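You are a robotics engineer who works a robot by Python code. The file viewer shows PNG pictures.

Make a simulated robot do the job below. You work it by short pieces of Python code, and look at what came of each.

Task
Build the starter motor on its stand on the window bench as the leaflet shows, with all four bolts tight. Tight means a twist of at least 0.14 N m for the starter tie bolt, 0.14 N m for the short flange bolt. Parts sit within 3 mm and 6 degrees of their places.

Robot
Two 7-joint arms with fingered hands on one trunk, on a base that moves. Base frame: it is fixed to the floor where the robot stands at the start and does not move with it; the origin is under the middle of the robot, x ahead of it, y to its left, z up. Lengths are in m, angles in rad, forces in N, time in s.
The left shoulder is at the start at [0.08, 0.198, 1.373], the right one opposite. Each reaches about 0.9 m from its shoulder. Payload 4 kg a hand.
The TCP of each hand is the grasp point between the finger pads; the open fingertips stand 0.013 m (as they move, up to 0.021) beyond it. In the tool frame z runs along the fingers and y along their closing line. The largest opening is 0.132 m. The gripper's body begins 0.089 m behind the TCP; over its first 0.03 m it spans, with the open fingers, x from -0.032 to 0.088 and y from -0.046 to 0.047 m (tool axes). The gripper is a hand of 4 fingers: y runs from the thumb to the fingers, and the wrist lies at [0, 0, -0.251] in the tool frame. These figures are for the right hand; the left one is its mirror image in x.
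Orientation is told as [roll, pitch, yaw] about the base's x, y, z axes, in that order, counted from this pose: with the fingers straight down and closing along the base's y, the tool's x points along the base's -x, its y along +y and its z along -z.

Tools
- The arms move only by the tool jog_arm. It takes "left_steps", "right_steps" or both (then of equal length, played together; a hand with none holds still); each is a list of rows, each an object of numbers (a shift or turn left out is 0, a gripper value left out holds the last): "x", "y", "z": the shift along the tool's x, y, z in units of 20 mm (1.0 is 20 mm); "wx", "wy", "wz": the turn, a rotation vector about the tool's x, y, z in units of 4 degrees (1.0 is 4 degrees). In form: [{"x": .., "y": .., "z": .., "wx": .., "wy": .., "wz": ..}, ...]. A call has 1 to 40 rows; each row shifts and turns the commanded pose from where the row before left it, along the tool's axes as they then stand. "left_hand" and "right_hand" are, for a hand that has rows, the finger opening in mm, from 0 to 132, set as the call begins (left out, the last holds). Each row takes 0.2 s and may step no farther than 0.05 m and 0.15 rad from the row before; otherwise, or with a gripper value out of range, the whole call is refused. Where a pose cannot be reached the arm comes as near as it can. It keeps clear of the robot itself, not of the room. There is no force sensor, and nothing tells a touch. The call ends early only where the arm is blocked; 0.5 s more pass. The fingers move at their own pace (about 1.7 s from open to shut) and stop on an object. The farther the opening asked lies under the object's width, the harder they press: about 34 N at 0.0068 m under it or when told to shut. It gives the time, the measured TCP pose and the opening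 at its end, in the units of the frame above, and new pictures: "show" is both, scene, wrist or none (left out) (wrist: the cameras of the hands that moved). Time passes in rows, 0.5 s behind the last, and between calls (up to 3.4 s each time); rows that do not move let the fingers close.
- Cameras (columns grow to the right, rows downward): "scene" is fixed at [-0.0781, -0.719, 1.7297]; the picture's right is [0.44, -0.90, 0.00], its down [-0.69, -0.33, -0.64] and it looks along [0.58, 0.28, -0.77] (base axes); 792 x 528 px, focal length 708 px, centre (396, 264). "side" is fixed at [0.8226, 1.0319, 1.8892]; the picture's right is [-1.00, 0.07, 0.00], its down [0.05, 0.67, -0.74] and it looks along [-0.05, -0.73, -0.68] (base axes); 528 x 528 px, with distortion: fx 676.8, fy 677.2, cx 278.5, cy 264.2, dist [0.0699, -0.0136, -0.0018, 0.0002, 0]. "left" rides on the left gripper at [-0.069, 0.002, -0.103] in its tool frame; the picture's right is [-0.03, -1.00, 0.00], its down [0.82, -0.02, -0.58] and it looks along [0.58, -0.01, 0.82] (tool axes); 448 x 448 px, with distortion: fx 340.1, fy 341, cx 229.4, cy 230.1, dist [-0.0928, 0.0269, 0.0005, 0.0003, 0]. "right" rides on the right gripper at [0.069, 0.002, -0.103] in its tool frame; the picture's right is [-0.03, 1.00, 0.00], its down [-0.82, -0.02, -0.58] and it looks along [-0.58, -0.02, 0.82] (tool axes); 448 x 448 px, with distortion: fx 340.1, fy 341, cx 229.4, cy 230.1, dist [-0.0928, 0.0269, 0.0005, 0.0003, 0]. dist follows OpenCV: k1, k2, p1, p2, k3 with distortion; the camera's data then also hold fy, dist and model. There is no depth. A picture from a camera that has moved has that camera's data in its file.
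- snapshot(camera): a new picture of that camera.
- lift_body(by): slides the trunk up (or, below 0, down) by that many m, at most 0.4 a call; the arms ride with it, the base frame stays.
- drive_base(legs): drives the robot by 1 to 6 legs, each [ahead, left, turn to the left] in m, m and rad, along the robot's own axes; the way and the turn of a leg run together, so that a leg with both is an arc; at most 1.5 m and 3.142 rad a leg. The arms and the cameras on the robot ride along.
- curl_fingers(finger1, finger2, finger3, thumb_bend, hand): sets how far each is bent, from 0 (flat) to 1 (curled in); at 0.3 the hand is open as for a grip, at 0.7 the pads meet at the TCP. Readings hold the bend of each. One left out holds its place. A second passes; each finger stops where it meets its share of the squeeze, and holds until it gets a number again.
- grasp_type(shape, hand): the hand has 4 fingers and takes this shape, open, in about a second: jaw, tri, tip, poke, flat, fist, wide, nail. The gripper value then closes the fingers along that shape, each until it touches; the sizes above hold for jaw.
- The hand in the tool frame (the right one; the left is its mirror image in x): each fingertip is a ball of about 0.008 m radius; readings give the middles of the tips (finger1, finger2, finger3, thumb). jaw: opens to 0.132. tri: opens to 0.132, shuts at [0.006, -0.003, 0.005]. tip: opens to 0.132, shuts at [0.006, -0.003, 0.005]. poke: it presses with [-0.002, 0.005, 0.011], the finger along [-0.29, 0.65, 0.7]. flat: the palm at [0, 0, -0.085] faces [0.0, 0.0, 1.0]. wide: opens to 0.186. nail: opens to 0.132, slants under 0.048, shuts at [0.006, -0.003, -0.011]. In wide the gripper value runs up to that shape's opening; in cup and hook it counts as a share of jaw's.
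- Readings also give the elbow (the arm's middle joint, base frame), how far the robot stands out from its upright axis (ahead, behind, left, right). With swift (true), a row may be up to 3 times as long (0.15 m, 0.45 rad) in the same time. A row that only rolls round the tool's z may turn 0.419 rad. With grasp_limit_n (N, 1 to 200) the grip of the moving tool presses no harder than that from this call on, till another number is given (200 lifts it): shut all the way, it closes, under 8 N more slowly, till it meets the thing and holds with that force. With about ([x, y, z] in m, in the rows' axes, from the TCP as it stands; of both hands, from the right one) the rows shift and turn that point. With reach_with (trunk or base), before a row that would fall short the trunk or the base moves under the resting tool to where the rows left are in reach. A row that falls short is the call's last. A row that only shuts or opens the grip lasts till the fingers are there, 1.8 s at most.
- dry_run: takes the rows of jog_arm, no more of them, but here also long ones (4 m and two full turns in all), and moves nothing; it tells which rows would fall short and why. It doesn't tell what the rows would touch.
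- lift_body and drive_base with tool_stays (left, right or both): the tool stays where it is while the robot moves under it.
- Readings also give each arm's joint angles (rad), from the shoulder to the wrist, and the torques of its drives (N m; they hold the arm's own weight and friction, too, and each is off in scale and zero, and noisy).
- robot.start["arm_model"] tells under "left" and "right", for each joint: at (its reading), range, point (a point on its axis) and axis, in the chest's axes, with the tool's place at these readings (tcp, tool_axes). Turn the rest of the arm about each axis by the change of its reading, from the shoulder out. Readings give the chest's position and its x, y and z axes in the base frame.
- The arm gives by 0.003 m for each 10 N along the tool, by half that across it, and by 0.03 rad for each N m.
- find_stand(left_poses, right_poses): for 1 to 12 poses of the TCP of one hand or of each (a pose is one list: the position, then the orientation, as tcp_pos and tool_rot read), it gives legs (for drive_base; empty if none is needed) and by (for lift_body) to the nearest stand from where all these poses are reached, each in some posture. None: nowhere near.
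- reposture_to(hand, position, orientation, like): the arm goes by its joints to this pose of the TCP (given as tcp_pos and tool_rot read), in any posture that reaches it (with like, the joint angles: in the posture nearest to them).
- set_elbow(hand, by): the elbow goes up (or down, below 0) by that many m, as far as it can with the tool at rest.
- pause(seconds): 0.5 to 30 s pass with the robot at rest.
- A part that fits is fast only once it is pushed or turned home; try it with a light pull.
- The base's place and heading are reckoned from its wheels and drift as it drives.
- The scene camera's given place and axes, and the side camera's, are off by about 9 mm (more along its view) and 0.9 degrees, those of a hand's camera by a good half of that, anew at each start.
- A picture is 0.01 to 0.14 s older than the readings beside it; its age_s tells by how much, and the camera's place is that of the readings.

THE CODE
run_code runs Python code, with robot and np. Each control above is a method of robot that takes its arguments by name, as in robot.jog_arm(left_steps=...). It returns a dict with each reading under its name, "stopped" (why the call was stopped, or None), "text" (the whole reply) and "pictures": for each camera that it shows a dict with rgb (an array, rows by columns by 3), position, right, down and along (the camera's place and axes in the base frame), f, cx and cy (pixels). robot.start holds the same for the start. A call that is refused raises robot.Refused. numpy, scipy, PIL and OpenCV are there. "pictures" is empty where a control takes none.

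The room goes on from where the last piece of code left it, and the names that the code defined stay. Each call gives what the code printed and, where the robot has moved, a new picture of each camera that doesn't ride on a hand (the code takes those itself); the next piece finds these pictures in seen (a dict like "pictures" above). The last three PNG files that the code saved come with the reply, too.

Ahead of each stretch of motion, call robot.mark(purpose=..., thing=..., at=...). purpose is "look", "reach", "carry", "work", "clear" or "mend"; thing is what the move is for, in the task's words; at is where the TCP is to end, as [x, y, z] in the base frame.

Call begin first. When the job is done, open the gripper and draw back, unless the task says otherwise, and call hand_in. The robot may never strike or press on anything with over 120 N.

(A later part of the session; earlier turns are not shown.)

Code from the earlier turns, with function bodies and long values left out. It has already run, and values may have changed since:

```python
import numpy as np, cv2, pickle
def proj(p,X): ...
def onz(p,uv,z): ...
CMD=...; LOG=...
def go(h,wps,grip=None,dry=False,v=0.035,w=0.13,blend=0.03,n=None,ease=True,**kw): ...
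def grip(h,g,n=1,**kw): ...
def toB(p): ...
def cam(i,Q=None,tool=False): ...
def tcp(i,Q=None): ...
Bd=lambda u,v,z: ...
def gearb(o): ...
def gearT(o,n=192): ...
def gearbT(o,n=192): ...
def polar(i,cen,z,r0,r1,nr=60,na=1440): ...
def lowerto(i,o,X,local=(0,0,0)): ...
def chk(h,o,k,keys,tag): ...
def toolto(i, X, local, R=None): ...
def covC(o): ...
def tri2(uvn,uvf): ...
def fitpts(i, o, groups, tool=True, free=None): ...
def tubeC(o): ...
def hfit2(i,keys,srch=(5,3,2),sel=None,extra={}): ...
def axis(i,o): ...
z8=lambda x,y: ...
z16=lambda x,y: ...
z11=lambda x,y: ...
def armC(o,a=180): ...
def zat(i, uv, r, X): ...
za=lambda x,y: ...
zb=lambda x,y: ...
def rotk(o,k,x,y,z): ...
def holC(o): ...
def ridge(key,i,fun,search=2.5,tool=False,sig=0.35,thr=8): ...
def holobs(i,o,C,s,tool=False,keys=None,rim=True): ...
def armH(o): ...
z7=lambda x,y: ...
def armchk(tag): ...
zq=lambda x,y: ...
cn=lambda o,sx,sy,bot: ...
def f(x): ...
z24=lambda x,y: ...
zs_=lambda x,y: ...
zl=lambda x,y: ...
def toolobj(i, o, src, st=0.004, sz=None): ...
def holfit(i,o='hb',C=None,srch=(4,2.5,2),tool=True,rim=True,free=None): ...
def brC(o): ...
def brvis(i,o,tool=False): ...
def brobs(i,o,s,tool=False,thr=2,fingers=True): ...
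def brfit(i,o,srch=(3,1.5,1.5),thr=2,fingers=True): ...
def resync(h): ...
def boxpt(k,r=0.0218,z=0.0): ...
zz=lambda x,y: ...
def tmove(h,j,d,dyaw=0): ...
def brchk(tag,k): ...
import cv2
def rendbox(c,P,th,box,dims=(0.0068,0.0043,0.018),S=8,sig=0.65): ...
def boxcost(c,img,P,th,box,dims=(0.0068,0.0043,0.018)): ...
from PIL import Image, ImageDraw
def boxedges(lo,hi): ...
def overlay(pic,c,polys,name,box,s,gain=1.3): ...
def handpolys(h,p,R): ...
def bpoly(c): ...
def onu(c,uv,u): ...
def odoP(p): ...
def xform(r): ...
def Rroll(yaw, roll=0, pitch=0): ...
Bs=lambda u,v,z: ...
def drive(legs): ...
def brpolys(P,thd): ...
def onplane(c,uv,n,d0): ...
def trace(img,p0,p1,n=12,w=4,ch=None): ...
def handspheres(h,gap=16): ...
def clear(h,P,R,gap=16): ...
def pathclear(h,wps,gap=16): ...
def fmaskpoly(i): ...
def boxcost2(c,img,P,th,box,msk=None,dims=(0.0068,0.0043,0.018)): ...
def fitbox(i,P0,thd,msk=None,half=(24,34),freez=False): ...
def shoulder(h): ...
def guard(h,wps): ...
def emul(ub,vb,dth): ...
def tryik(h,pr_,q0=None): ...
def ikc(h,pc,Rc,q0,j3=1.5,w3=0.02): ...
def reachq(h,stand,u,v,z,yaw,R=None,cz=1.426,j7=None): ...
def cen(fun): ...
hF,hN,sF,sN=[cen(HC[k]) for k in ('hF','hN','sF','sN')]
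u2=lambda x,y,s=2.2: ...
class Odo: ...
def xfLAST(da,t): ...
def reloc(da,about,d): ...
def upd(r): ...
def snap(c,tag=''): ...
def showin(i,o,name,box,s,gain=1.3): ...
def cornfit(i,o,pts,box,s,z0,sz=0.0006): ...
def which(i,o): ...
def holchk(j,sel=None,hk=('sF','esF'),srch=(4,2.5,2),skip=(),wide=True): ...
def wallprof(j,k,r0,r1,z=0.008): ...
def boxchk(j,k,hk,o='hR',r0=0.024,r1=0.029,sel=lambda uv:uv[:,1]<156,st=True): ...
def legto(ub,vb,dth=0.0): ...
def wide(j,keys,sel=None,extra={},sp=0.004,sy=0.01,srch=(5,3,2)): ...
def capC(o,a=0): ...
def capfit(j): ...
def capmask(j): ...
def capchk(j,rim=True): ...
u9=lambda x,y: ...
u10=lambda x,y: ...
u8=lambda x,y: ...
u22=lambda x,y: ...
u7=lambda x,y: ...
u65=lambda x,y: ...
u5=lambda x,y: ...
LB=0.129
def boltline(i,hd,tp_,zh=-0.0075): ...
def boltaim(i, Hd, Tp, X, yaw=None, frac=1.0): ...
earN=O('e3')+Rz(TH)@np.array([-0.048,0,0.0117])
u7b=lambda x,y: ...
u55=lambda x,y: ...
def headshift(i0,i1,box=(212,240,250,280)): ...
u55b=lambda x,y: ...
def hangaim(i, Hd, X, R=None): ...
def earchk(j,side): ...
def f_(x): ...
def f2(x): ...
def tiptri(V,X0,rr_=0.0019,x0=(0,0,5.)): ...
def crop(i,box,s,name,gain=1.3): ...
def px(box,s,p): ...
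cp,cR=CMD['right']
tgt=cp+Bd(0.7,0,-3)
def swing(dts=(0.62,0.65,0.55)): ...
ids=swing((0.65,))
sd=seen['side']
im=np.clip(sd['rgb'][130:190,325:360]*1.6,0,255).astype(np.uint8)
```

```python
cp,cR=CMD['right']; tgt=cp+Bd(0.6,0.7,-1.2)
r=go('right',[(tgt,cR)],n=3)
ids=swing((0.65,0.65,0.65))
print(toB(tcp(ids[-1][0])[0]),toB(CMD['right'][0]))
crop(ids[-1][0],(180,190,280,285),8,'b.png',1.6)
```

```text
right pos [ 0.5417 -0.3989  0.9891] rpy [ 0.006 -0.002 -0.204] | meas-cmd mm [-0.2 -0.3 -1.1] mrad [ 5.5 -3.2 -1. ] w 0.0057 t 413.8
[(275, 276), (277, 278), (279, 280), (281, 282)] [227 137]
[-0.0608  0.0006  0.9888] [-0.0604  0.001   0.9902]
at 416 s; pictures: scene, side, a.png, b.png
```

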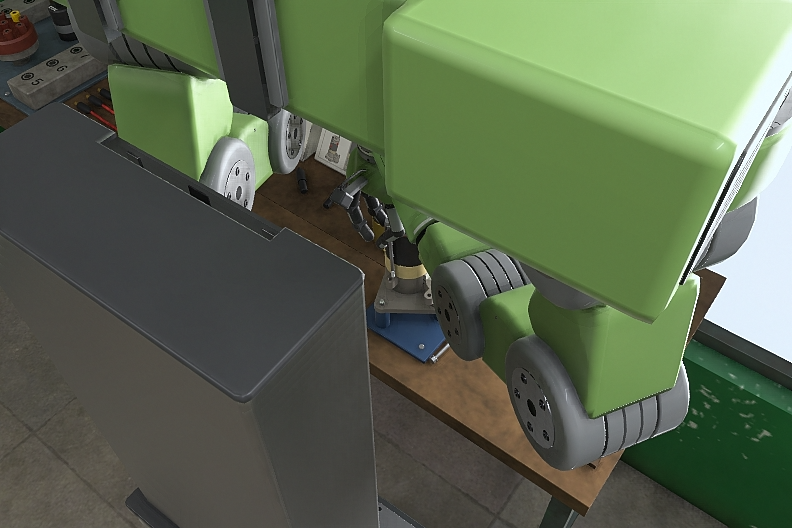

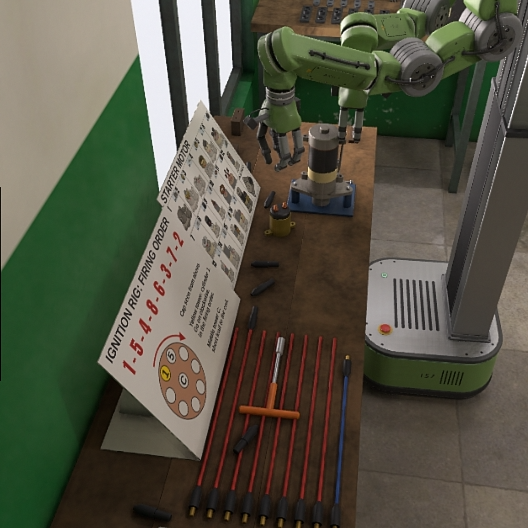

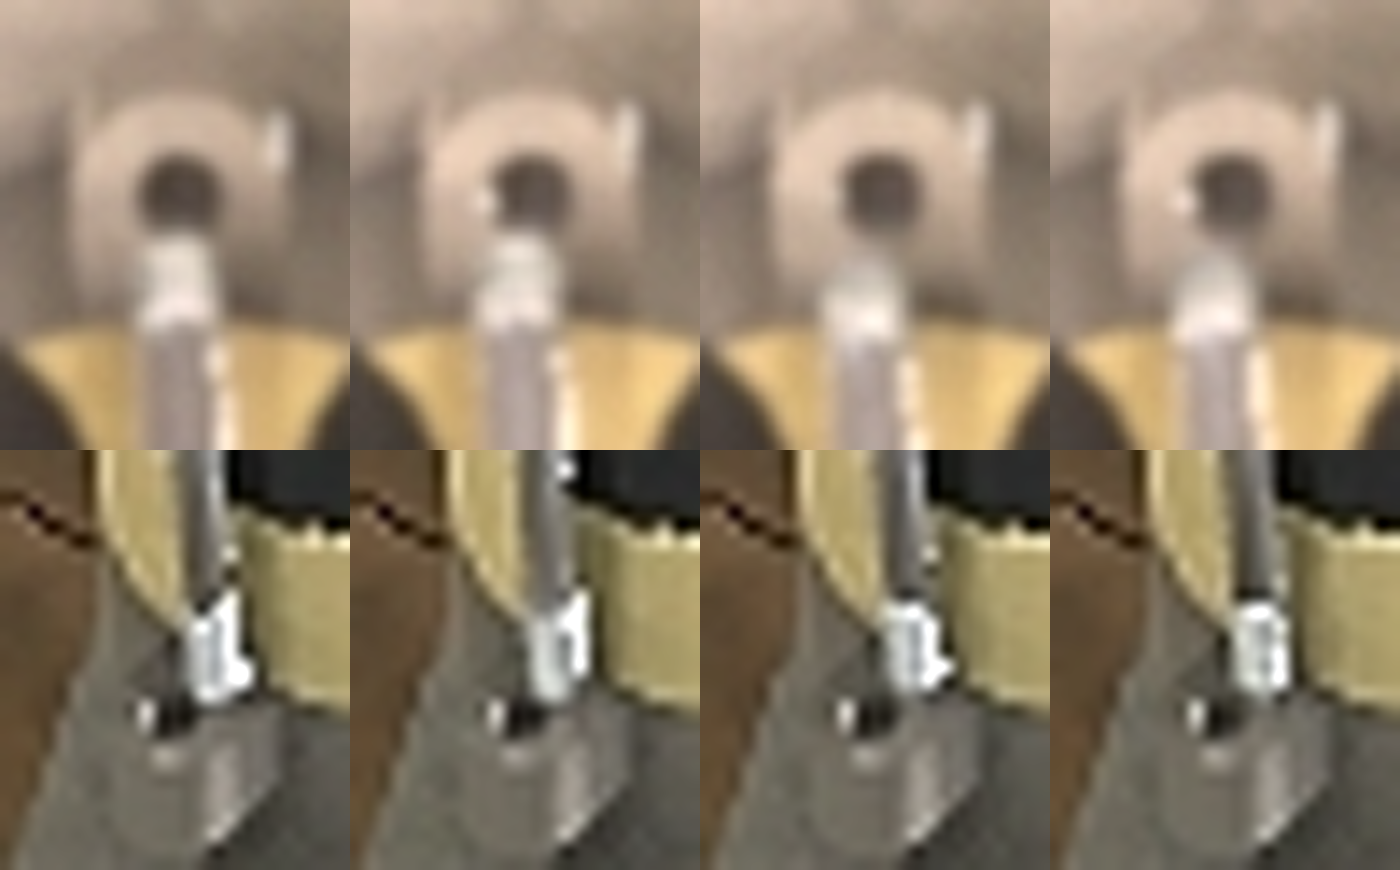

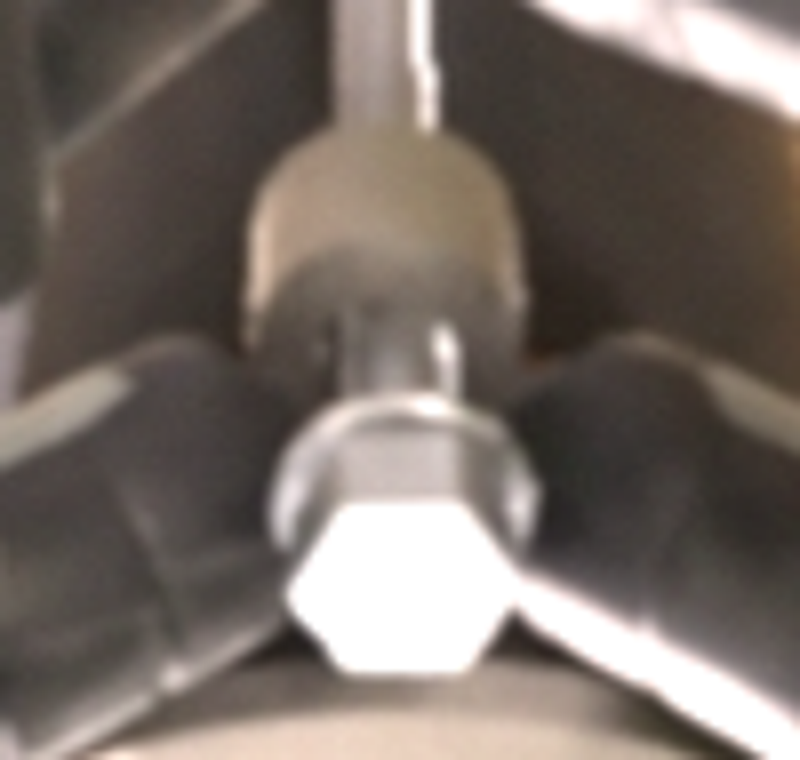

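```python
cp,cR=CMD['right']; t1=cp+Bd(-0.5,0,-3.2); t2=t1+Bd(-4.0,-0.3,0)
robot.mark(purpose='mend',thing='starter tie bolt',at=[float(x) for x in t2])
r=go('right',[(t1,cR)],n=2)
r=go('right',[(t2,cR)],n=3,grip=9.5)
ids=swing(())
print(toB(tcp(ids[-1][0])[0]),toB(CMD['right'][0]),r['right_fingertips'],r['right_joint torques'])
crop(ids[-1][0],(180,190,280,285),8,'b.png',1.6)
```

```text
right pos [ 0.5407 -0.3985  0.9862] rpy [ 0.006 -0.004 -0.204] | meas-cmd mm [-0.8  0.  -0.8] mrad [ 5.1 -5.1 -1. ] w 0.0058 t 416.9
right pos [ 0.537  -0.3981  0.9853] rpy [ 0.006 -0.004 -0.202] | meas-cmd mm [-0.5 -0.1 -1.7] mrad [ 5.1 -5.1  1. ] w 0.0088 t 417.9
[(283, 284)] [228 145]
[-0.0656  0.0002  0.9851] [-0.0649  0.0007  0.987 ] [[0.0174, 0.0126, 0.005], [-0.018, 0.0127, 0.005], [-0.0189, -0.0128, 0.0059], [0.0178, -0.0132, 0.0046]] [0.36, 12.16, 11.15, 6.08, 0.2, 0.1, 0.08]
at 418 s; pictures: scene, side, a.png, b.png
```

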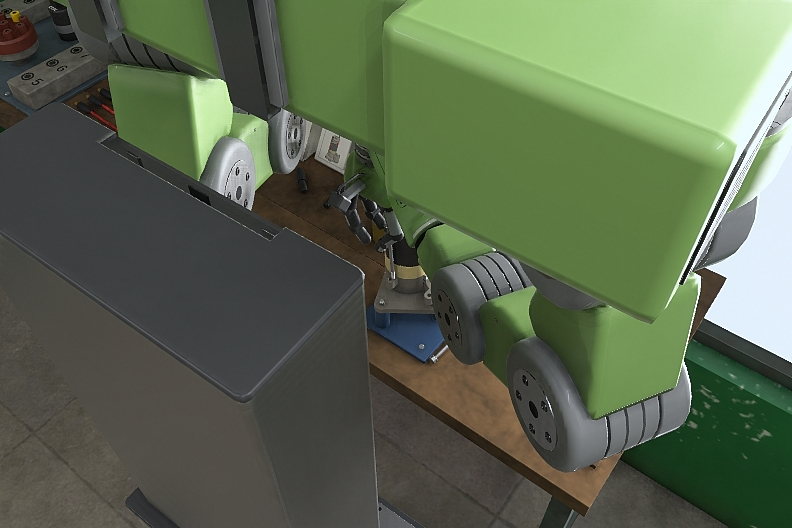

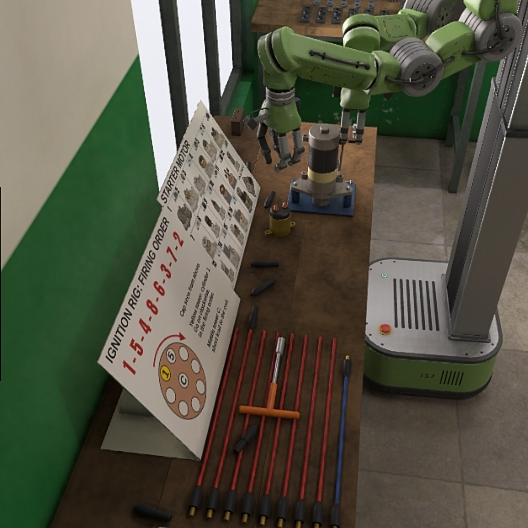

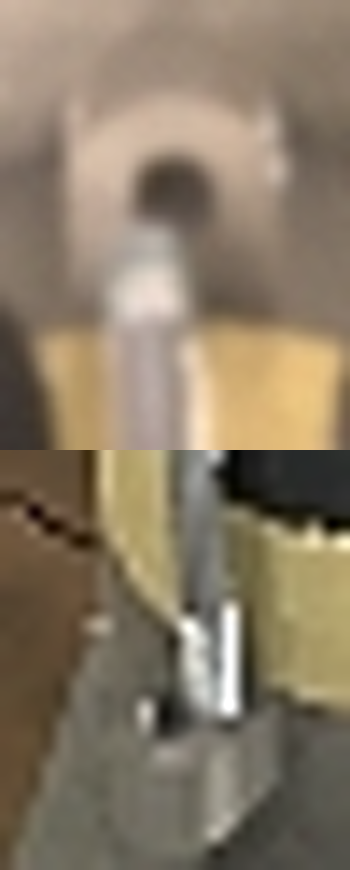

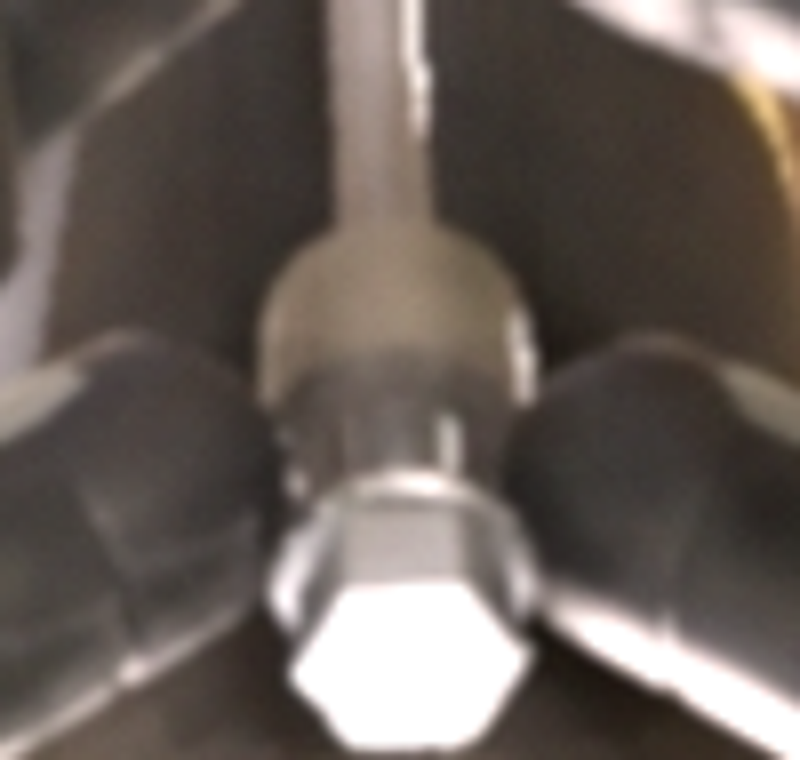

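```python
j,a=ids[-1]
print(LB)
tiptri([(cam(a),px((378,260),14,(208,272)),px((378,260),14,(175,268))),(cam(j),px((210,129),10,(148,222)),px((210,129),10,(175,195)))],hN)
ct=cam(j,tool=True); print(ct['position'])
for zh in (-0.004,-0.006,-0.008,-0.010):
    H=onz(ct,px((180,190),8,(411,668)),zh); H2=onz(ct,px((180,190),8,(530,662)),zh); H1=onz(ct,px((180,190),8,(290,672)),zh)
    H0=onz(ct,px((180,190),8,(402,586)),zh+0.002)
    print(zh,np.round(H*1000,1),np.linalg.norm(H2-H1)*1000, np.round(H0*1000,1))
tp_=np.array(LOG[j]['read']['right_fingertips'])
polys=[]
for T in tp_[[1,2]]:
    d=T-np.array(ct['position']); d/=np.linalg.norm(d); e1=np.cross(d,[0,1,0]); e1/=np.linalg.norm(e1); e2=np.cross(d,e1)
    for r_ in (0.0059,0.008):
        polys.append((np.array([T+r_*(np.cos(t)*e1+np.sin(t)*e2) for t in np.linspace(0,6.283,40)]),(255,0,0)))
overlay(LOG[j],ct,polys,'b.png',(180,190,280,290),8,1.6)
print(onz(ct,px((210,129),10,(175,195)),tcp(j)[0][2]-hN[2])*1000)
```

```text
0.129
rel hole [ 4.04 -1.95 -0.56] [ 0.2  -0.13  0.04 -0.1 ]
[ 0.0715  0.0006 -0.1065]
-0.004 [-22.    0.5  -4. ] 12.174232485085984 [-18.3   0.   -2. ]
-0.006 [-20.2   0.5  -6. ] 11.936626458238292 [-16.6   0.1  -4. ]
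-0.008 [-18.4   0.5  -8. ] 11.699020431390602 [-14.8   0.1  -6. ]
-0.01 [-16.5   0.5 -10. ] 11.46141440454291 [-13.1   0.1  -8. ]
[-19.2261  -1.6084 122.8112]
at 418 s; pictures: b.png
```

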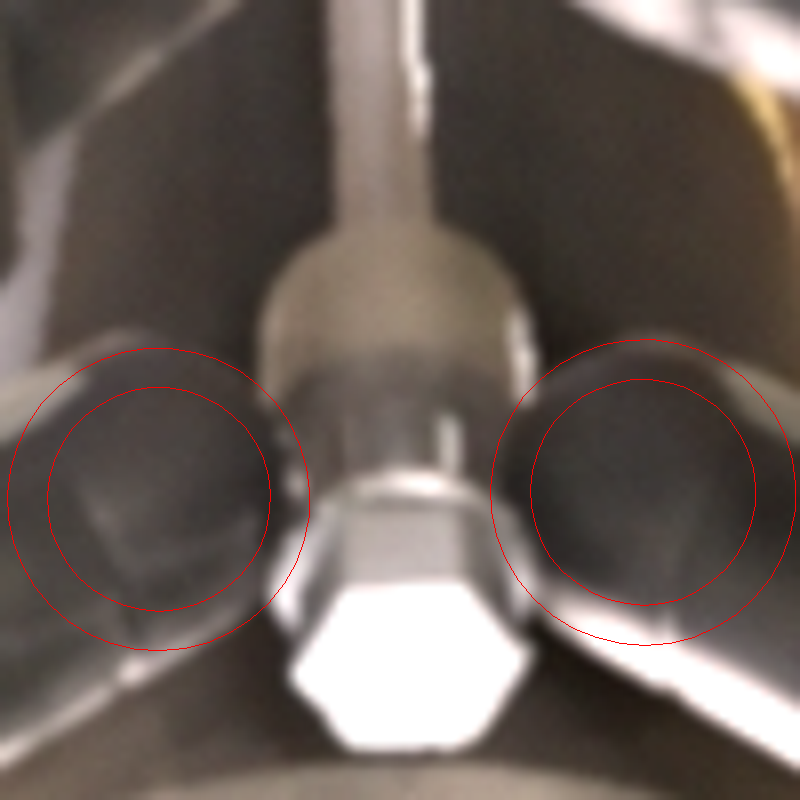

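```python
cp,cR=CMD['right']; t1=cp+Bd(0.6,0.2,5.0)
robot.mark(purpose='carry',thing='starter tie bolt',at=[float(x) for x in t1])
r=grip('right',6)
r=go('right',[(t1,cR)],n=4)
upd(robot.pause(seconds=3.0))
ids=swing((0.65,0.65,0.65))
print(toB(tcp(ids[-1][0])[0]),toB(CMD['right'][0]),r['right_fingertips'])
crop(ids[-1][0],(180,190,280,285),8,'b.png',1.6)
```

```text
right pos [ 0.5373 -0.3983  0.9858] rpy [ 0.006 -0.004 -0.204] | meas-cmd mm [-0.2 -0.3 -1.2] mrad [ 5.1 -5.1 -1. ] w 0.0074 t 419.0
tips [[18.1, 9.4, 4.6], [-17.9, 10.4, 4.1], [-18.0, -10.0, 5.1], [17.9, -10.0, 4.6]] [0.7, 0.69, 0.69, 0.68]
right pos [ 0.5393 -0.3985  0.9899] rpy [ 0.006 -0.002 -0.202] | meas-cmd mm [ 1.2 -0.6 -2.1] mrad [ 5.5 -3.2  1. ] w 0.0059 t 420.2
[(285, 286), (287, 288), (289, 290), (291, 292)] [226 140]
[-0.0635  0.0013  0.9897] [-0.0643  0.0009  0.992 ] [[0.0177, 0.0115, 0.0048], [-0.0185, 0.0124, 0.0054], [-0.018, -0.0105, 0.0059], [0.0183, -0.0113, 0.0057]]
at 425 s; pictures: scene, side, a.png, b.png
```

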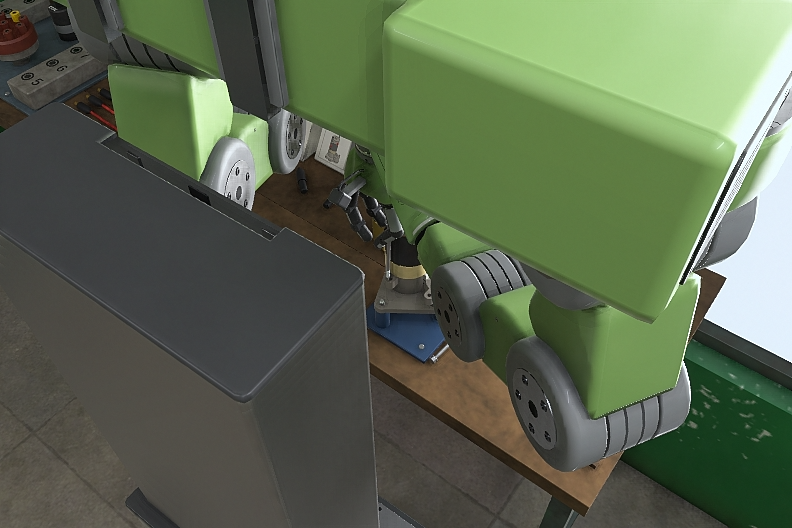

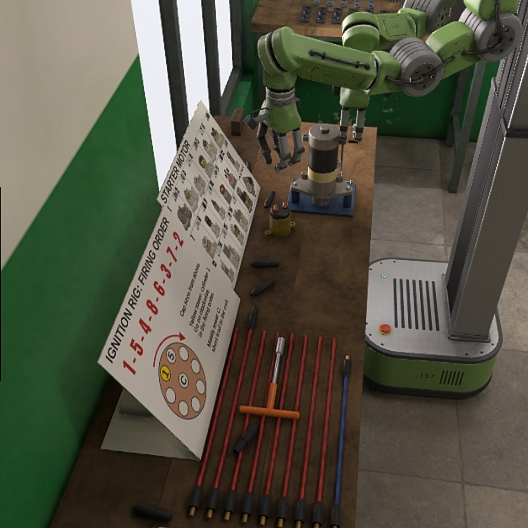

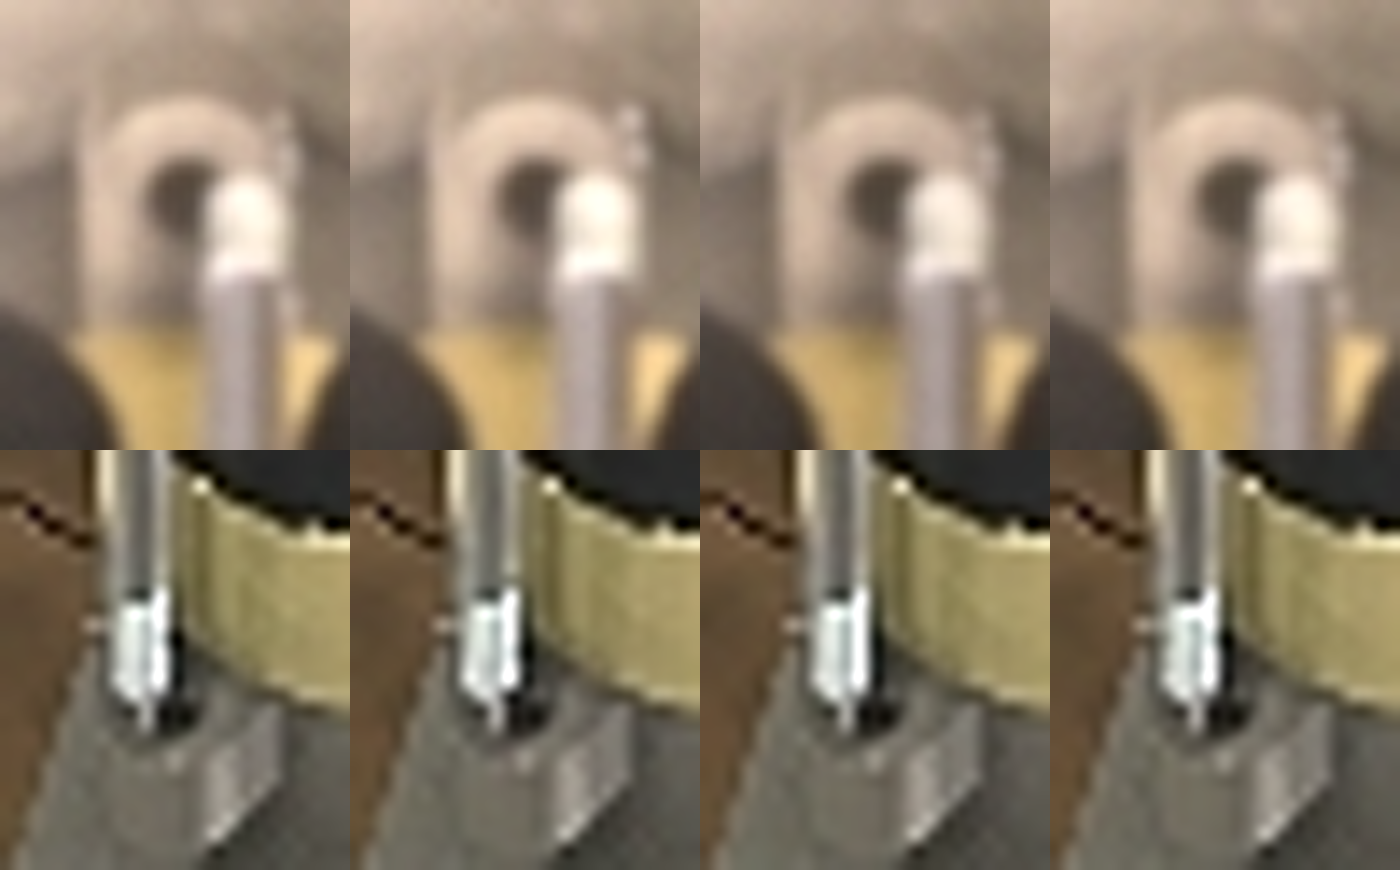

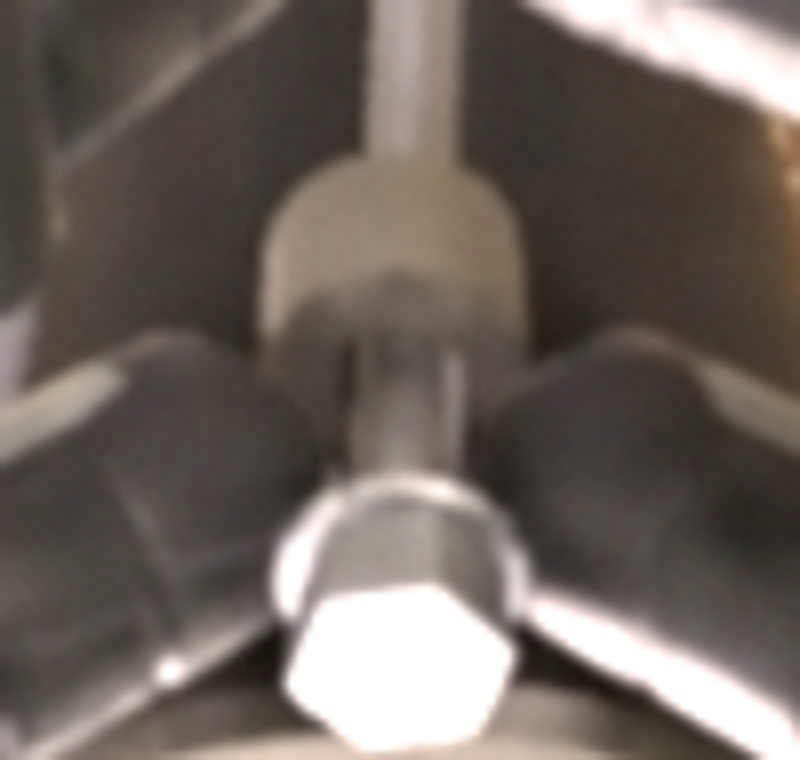

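```python
j,a=ids[-1]
x=tiptri([(cam(a),px((378,260),14,(137,252)),px((378,260),14,(175,268))),(cam(j),px((208,124),10,(246,172)),px((208,124),10,(186,198)))],hN)
```

```text
rel hole [-1.19  4.33  3.25] [ 0.08 -0.05  0.02 -0.04]
at 425 s; pictures: none, as the robot has not moved
```

```python
cp,cR=CMD['right']; t1=cp+Bd(0.2,0.9,-0.8)
r=go('right',[(t1,cR)],n=3)
ids=swing((0.65,))
print(toB(tcp(ids[-1][0])[0]),toB(CMD['right'][0]),r['right_fingertips'])
crop(ids[-1][0],(180,190,280,285),8,'b.png',1.6)
```

```text
right pos [ 0.5387 -0.3987  0.9883] rpy [ 0.006 -0.002 -0.204] | meas-cmd mm [ 0.2 -1.6 -2.9] mrad [ 5.5 -3.2 -1. ] w 0.0057 t 425.9
[(293, 294), (295, 296)] [227 140]
[-0.0625  0.0008  0.9884] [-0.0641  0.0018  0.9912] [[0.0177, 0.0115, 0.0048], [-0.0178, 0.0108, 0.0049], [-0.018, -0.0105, 0.0059], [0.0183, -0.0113, 0.0057]]
at 427 s; pictures: scene, side, a.png, b.png
```

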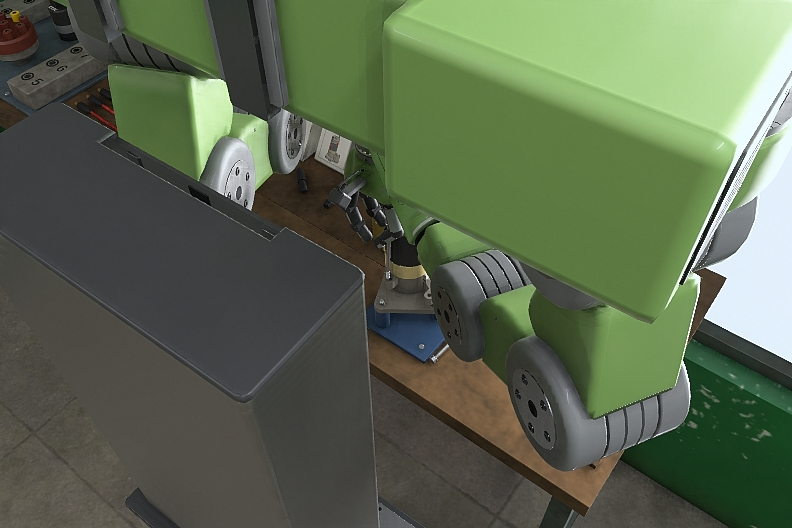

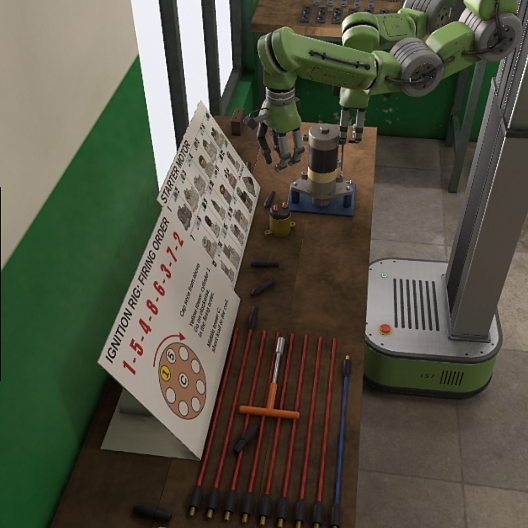

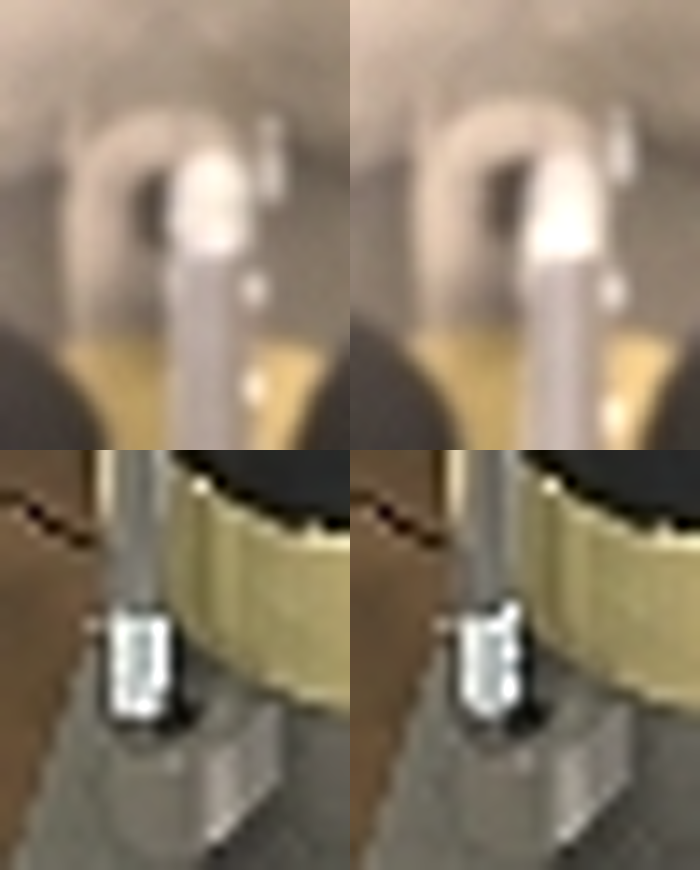

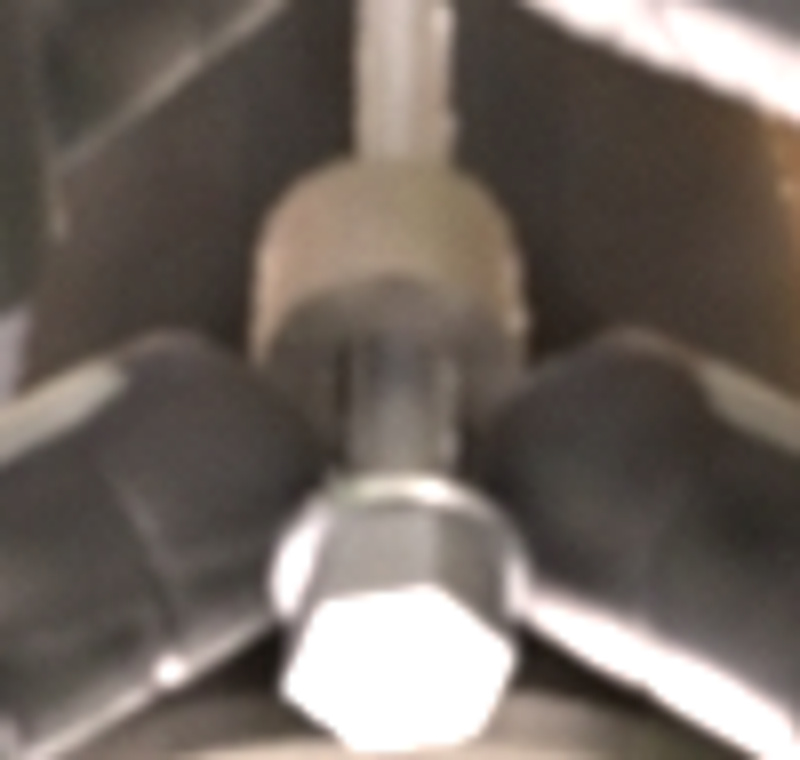

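```python
j,a=ids[-1]
x=tiptri([(cam(a),px((378,260),14,(492-350,268)),px((378,260),14,(175,268))),(cam(j),px((209,124),10,(567-350,150)),px((209,124),10,(528-350,200)))],hN)
cp,cR=CMD['right']; t1=cp+Bd(-0.5,0.75,0.2)
r=go('right',[(t1,cR)],n=3)
ids=swing((0.65,))
print(toB(tcp(ids[-1][0])[0]),toB(CMD['right'][0]),r['right_fingertips'])
crop(ids[-1][0],(180,190,280,285),8,'b.png',1.6)
```

```text
rel hole [-2.68  2.8   2.76] [-0.09  0.05 -0.02  0.04]
right pos [ 0.5391 -0.3958  0.9889] rpy [ 0.006 -0.002 -0.204] | meas-cmd mm [ 1.   0.5 -2.5] mrad [ 5.5 -3.2 -1. ] w 0.006 t 427.3
[(297, 298), (299, 300)] [225 141]
[-0.0638  0.0023  0.9894] [-0.0646  0.0025  0.9914] [[0.0177, 0.0115, 0.0048], [-0.0178, 0.0108, 0.0049], [-0.018, -0.0105, 0.0059], [0.0183, -0.0113, 0.0057]]
at 428 s; pictures: scene, side, a.png, b.png
```

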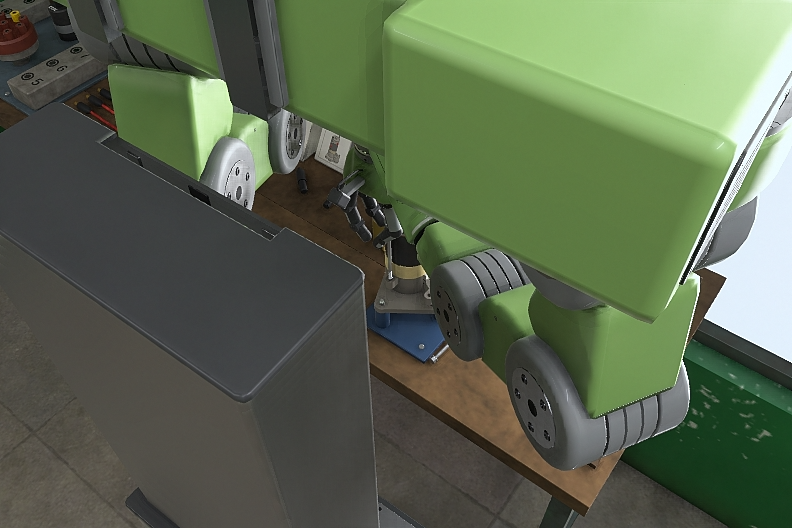

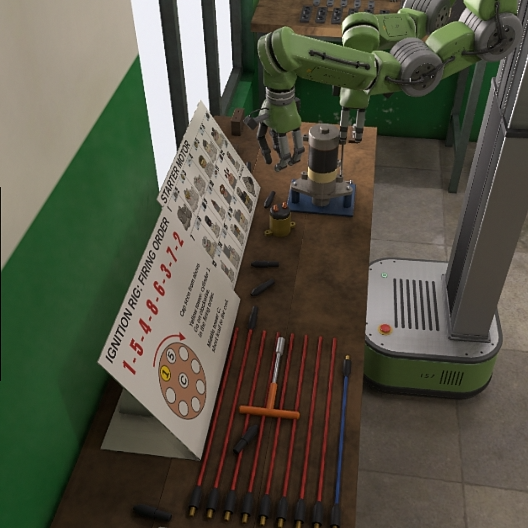

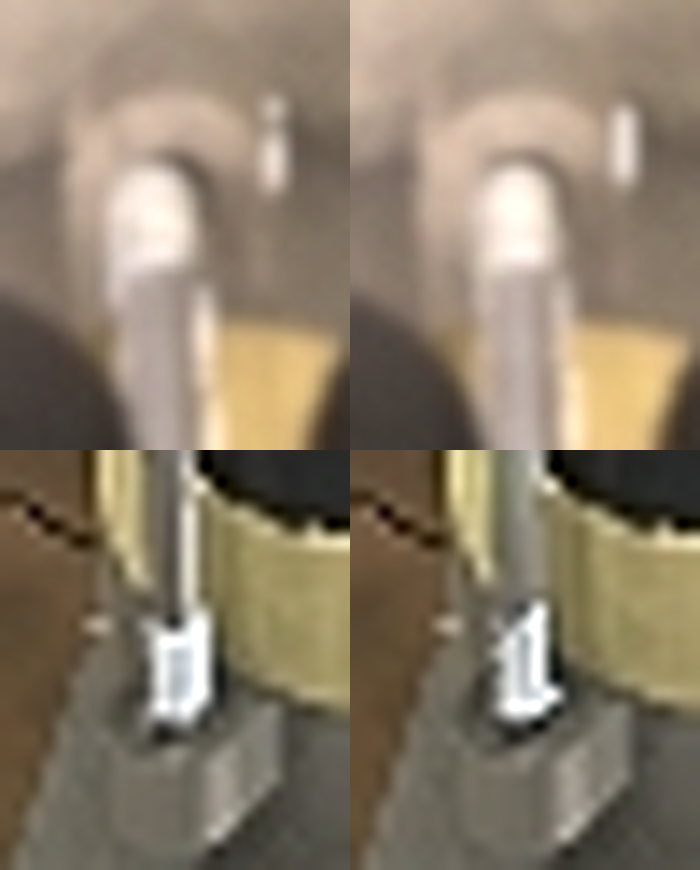

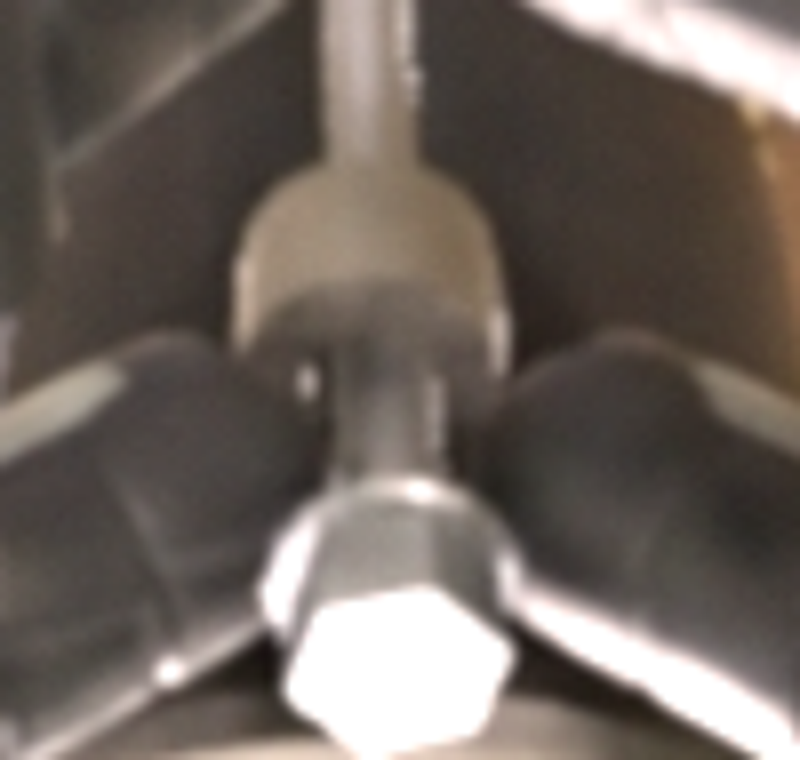

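```python
j,a=ids[-1]
x=tiptri([(cam(a),px((378,260),14,(522-350,271)),px((378,260),14,(175,268))),(cam(j),px((207,125),10,(517-350,166)),px((207,125),10,(526-350,193)))],hN)
cp,cR=CMD['right']; t1=cp+Bd(-0.2,-0.1,-4.5)
r=go('right',[(t1,cR)],n=4)
ids=swing(())
print(toB(tcp(ids[-1][0])[0]),toB(CMD['right'][0]),r['right_fingertips'])
crop(ids[-1][0],(180,190,280,295),8,'b.png',1.6)
```

```text
rel hole [-1.42 -0.63  3.6 ] [-0.03  0.02 -0.01  0.01]
right pos [ 0.538  -0.3967  0.9852] rpy [ 0.006 -0.004 -0.204] | meas-cmd mm [ 0.1 -0.4 -1.7] mrad [ 5.1 -5.1 -1. ] w 0.0067 t 429.3
[(301, 302)] [225 143]
[-0.064   0.0025  0.9856] [-0.0648  0.0024  0.9869] [[0.0177, 0.0115, 0.0048], [-0.0178, 0.0108, 0.0049], [-0.0187, -0.0105, 0.0055], [0.0183, -0.0113, 0.0057]]
at 429 s; pictures: scene, side, a.png, b.png
```

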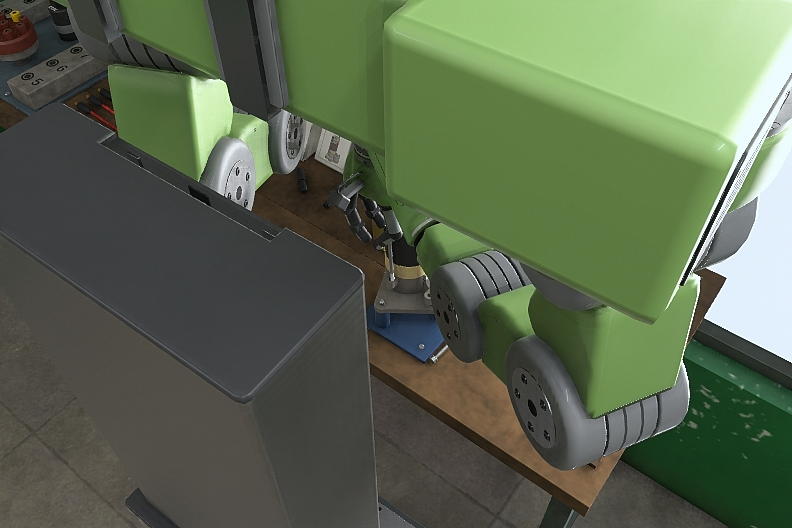

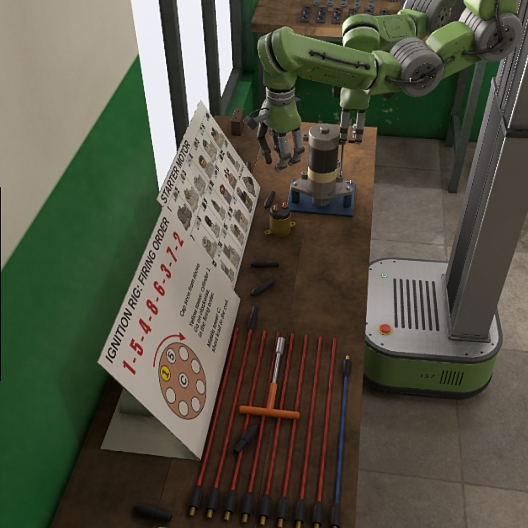

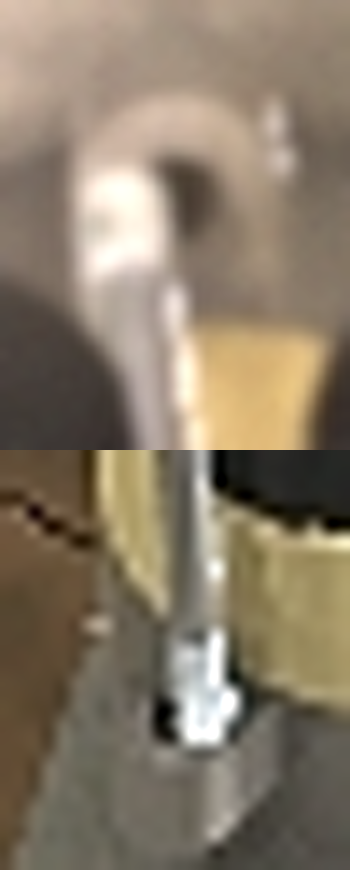

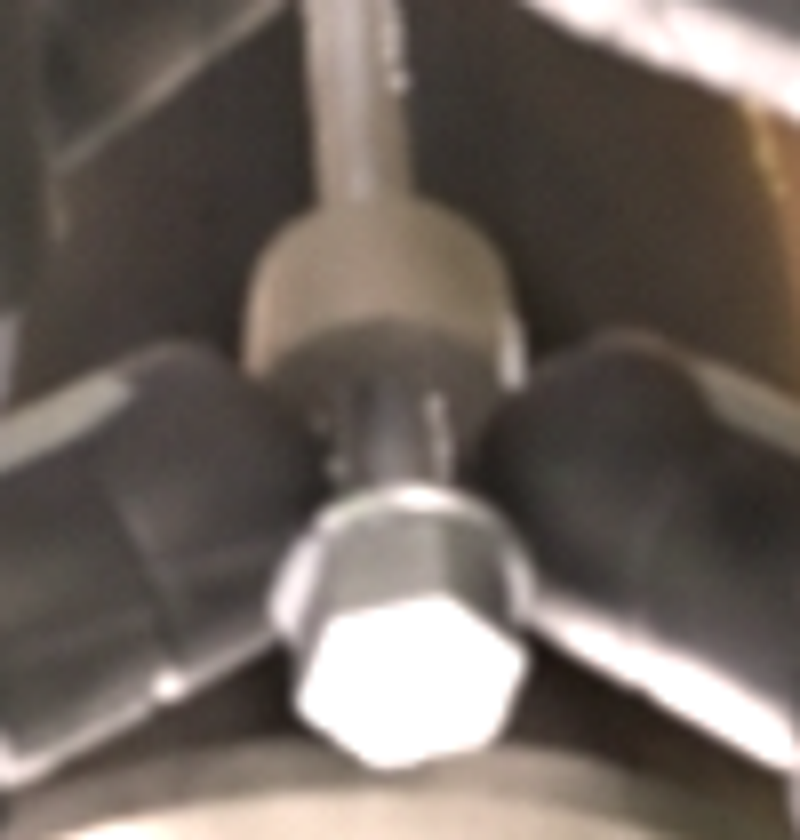

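```python
j,a=ids[-1]
x=tiptri([(cam(a),px((378,260),14,(206,297)),px((378,260),14,(175,268))),(cam(j),px((207,127),10,(120,166)),px((207,127),10,(176,195)))],hN)
ct=cam(j,tool=True)
for zh in (-0.006,-0.008):
    print(np.round(onz(ct,px((180,190),8,(411,683)),zh)*1000,1))
print(onz(ct,px((207,127),10,(176,195)),tcp(j)[0][2]-hN[2])*1000)
print(onz(ct,px((207,127),10,(120,166)),tcp(j)[0][2]-hN[2])*1000)
crop(j,(205,125,245,165),18,'a.png',1.3)
```

```text
rel hole [-0.2  -4.07 -0.02] [-0.24  0.15 -0.05  0.11]
[-21.2   0.5  -6. ]
[-19.4   0.5  -8. ]
[-17.9086  -3.6455 123.3128]
[-15.7137  -7.5514 123.3128]
at 429 s; pictures: a.png
```

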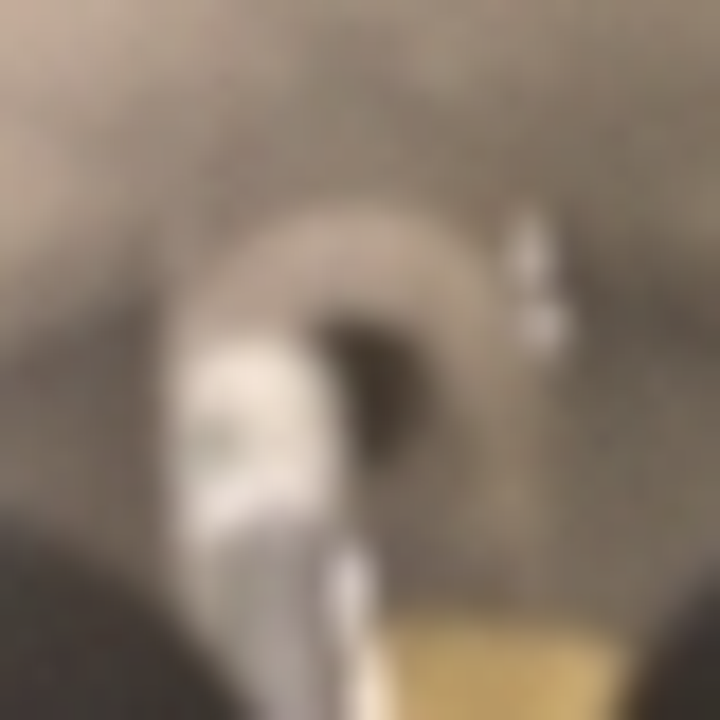

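```python
cp,cR=CMD['right']; t1=cp+Bd(1.1,0,2.3); t2=t1+Bd(0,-3.6,0)
robot.mark(purpose='mend',thing='starter tie bolt',at=[float(x) for x in t2])
r=go('right',[(t1,cR)],n=3,grip=10)
r=go('right',[(t2,cR)],n=8,ease=False)
ids=swing(())
print(toB(tcp(ids[-1][0])[0]),toB(CMD['right'][0]),r['right_fingertips'])
crop(ids[-1][0],(180,190,280,295),8,'b.png',1.6)
```

```text
right pos [ 0.5383 -0.3975  0.987 ] rpy [ 0.006 -0.004 -0.204] | meas-cmd mm [-0.7 -1.  -2.2] mrad [ 5.1 -5.1 -1. ] w 0.0097 t 430.4
right pos [ 0.539  -0.4008  0.987 ] rpy [ 0.006 -0.002 -0.202] | meas-cmd mm [ 0.8 -0.7 -2.2] mrad [ 5.5 -3.2  1. ] w 0.0099 t 432.1
[(303, 304)] [231 141]
[-0.0631 -0.0019  0.9877] [-0.0637 -0.0012  0.9892] [[0.0177, 0.013, 0.0053], [-0.0174, 0.0129, 0.0061], [-0.0179, -0.0136, 0.0046], [0.0176, -0.0135, 0.0048]]
at 432 s; pictures: scene, side, a.png, b.png
```

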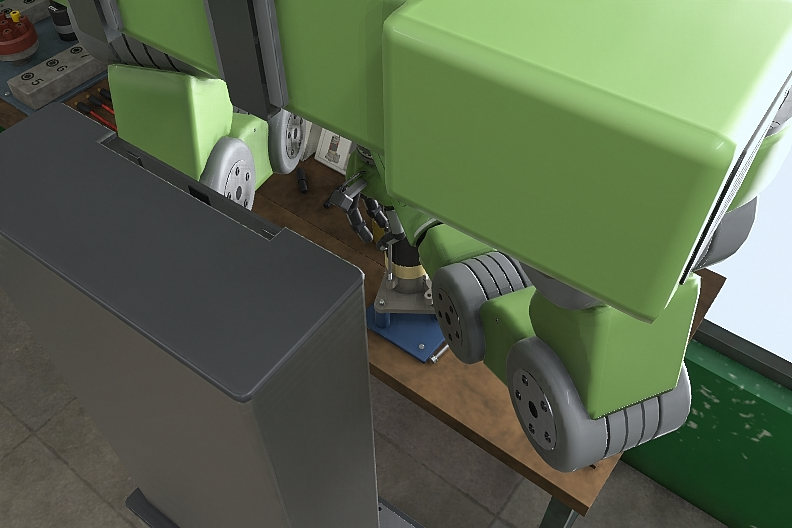

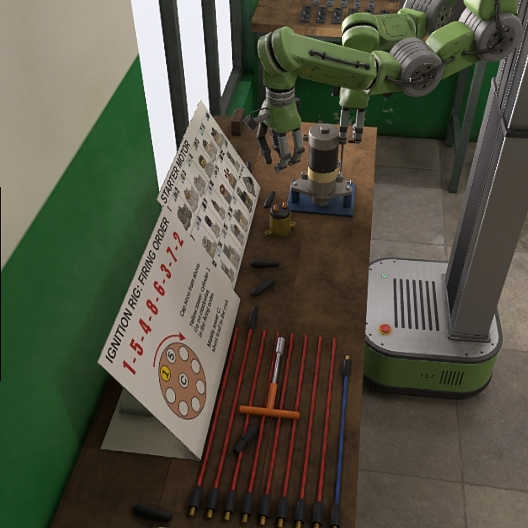

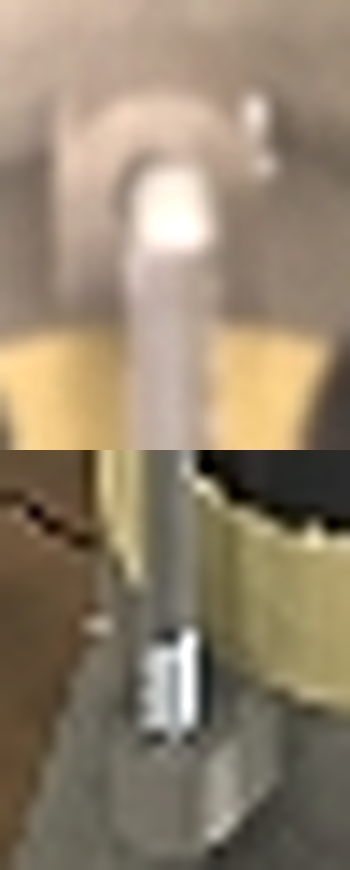

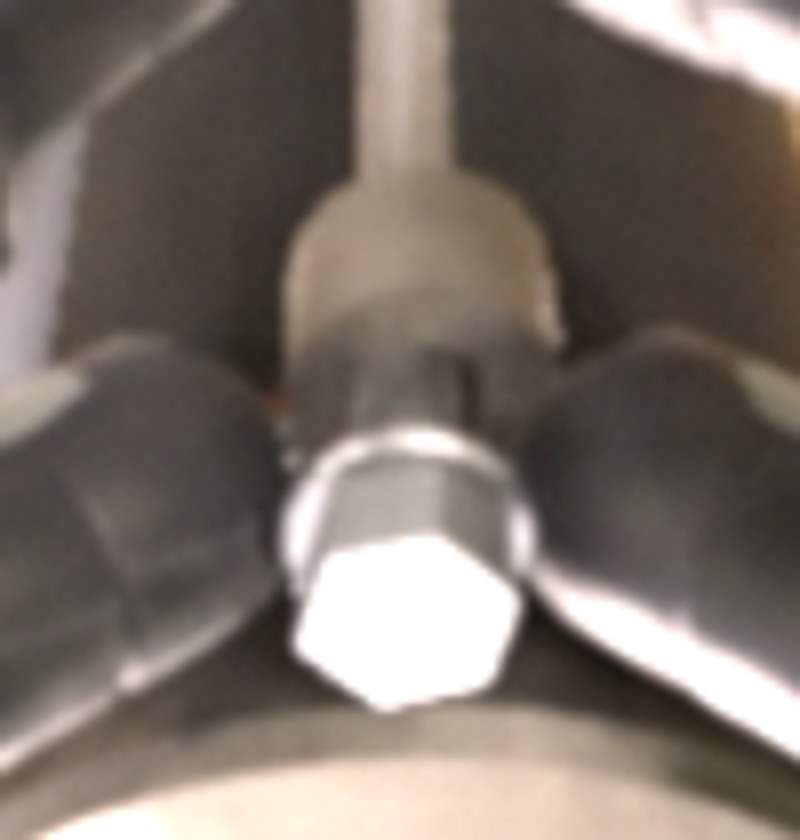

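```python
cp,cR=CMD['right']; t1=cp+Bd(-3,1,4)
robot.mark(purpose='clear',thing='starter tie bolt',at=[float(x) for x in t1])
r=go('right',[(t1,cR)],n=3,grip=24)
ids=swing(())
print(toB(tcp(ids[-1][0])[0]),toB(CMD['right'][0]),r['right_fingertips'])
crop(ids[-1][0],(180,180,280,295),8,'b.png',1.6)
sd=snap('side')
im=np.clip(sd['rgb'][125:190,320:365]*1.6,0,255).astype(np.uint8); Image.fromarray(im).resize((45*14,65*14),Image.BICUBIC).save('c.png')
```

```text
right pos [ 0.5355 -0.3982  0.9916] rpy [ 0.006 -0.002 -0.202] | meas-cmd mm [-0.1  0.2 -1.6] mrad [ 5.5 -3.2  1. ] w 0.0237 t 433.0
[(305, 306)] [228 144]
[-0.0669  0.0003  0.9912] [-0.0667 -0.0002  0.9932] [[0.018, 0.0194, 0.0051], [-0.0173, 0.0199, 0.0051], [-0.0176, -0.0203, 0.0061], [0.0179, -0.0197, 0.0049]]
at 433 s; pictures: scene, side, a.png, b.png, c.png
```

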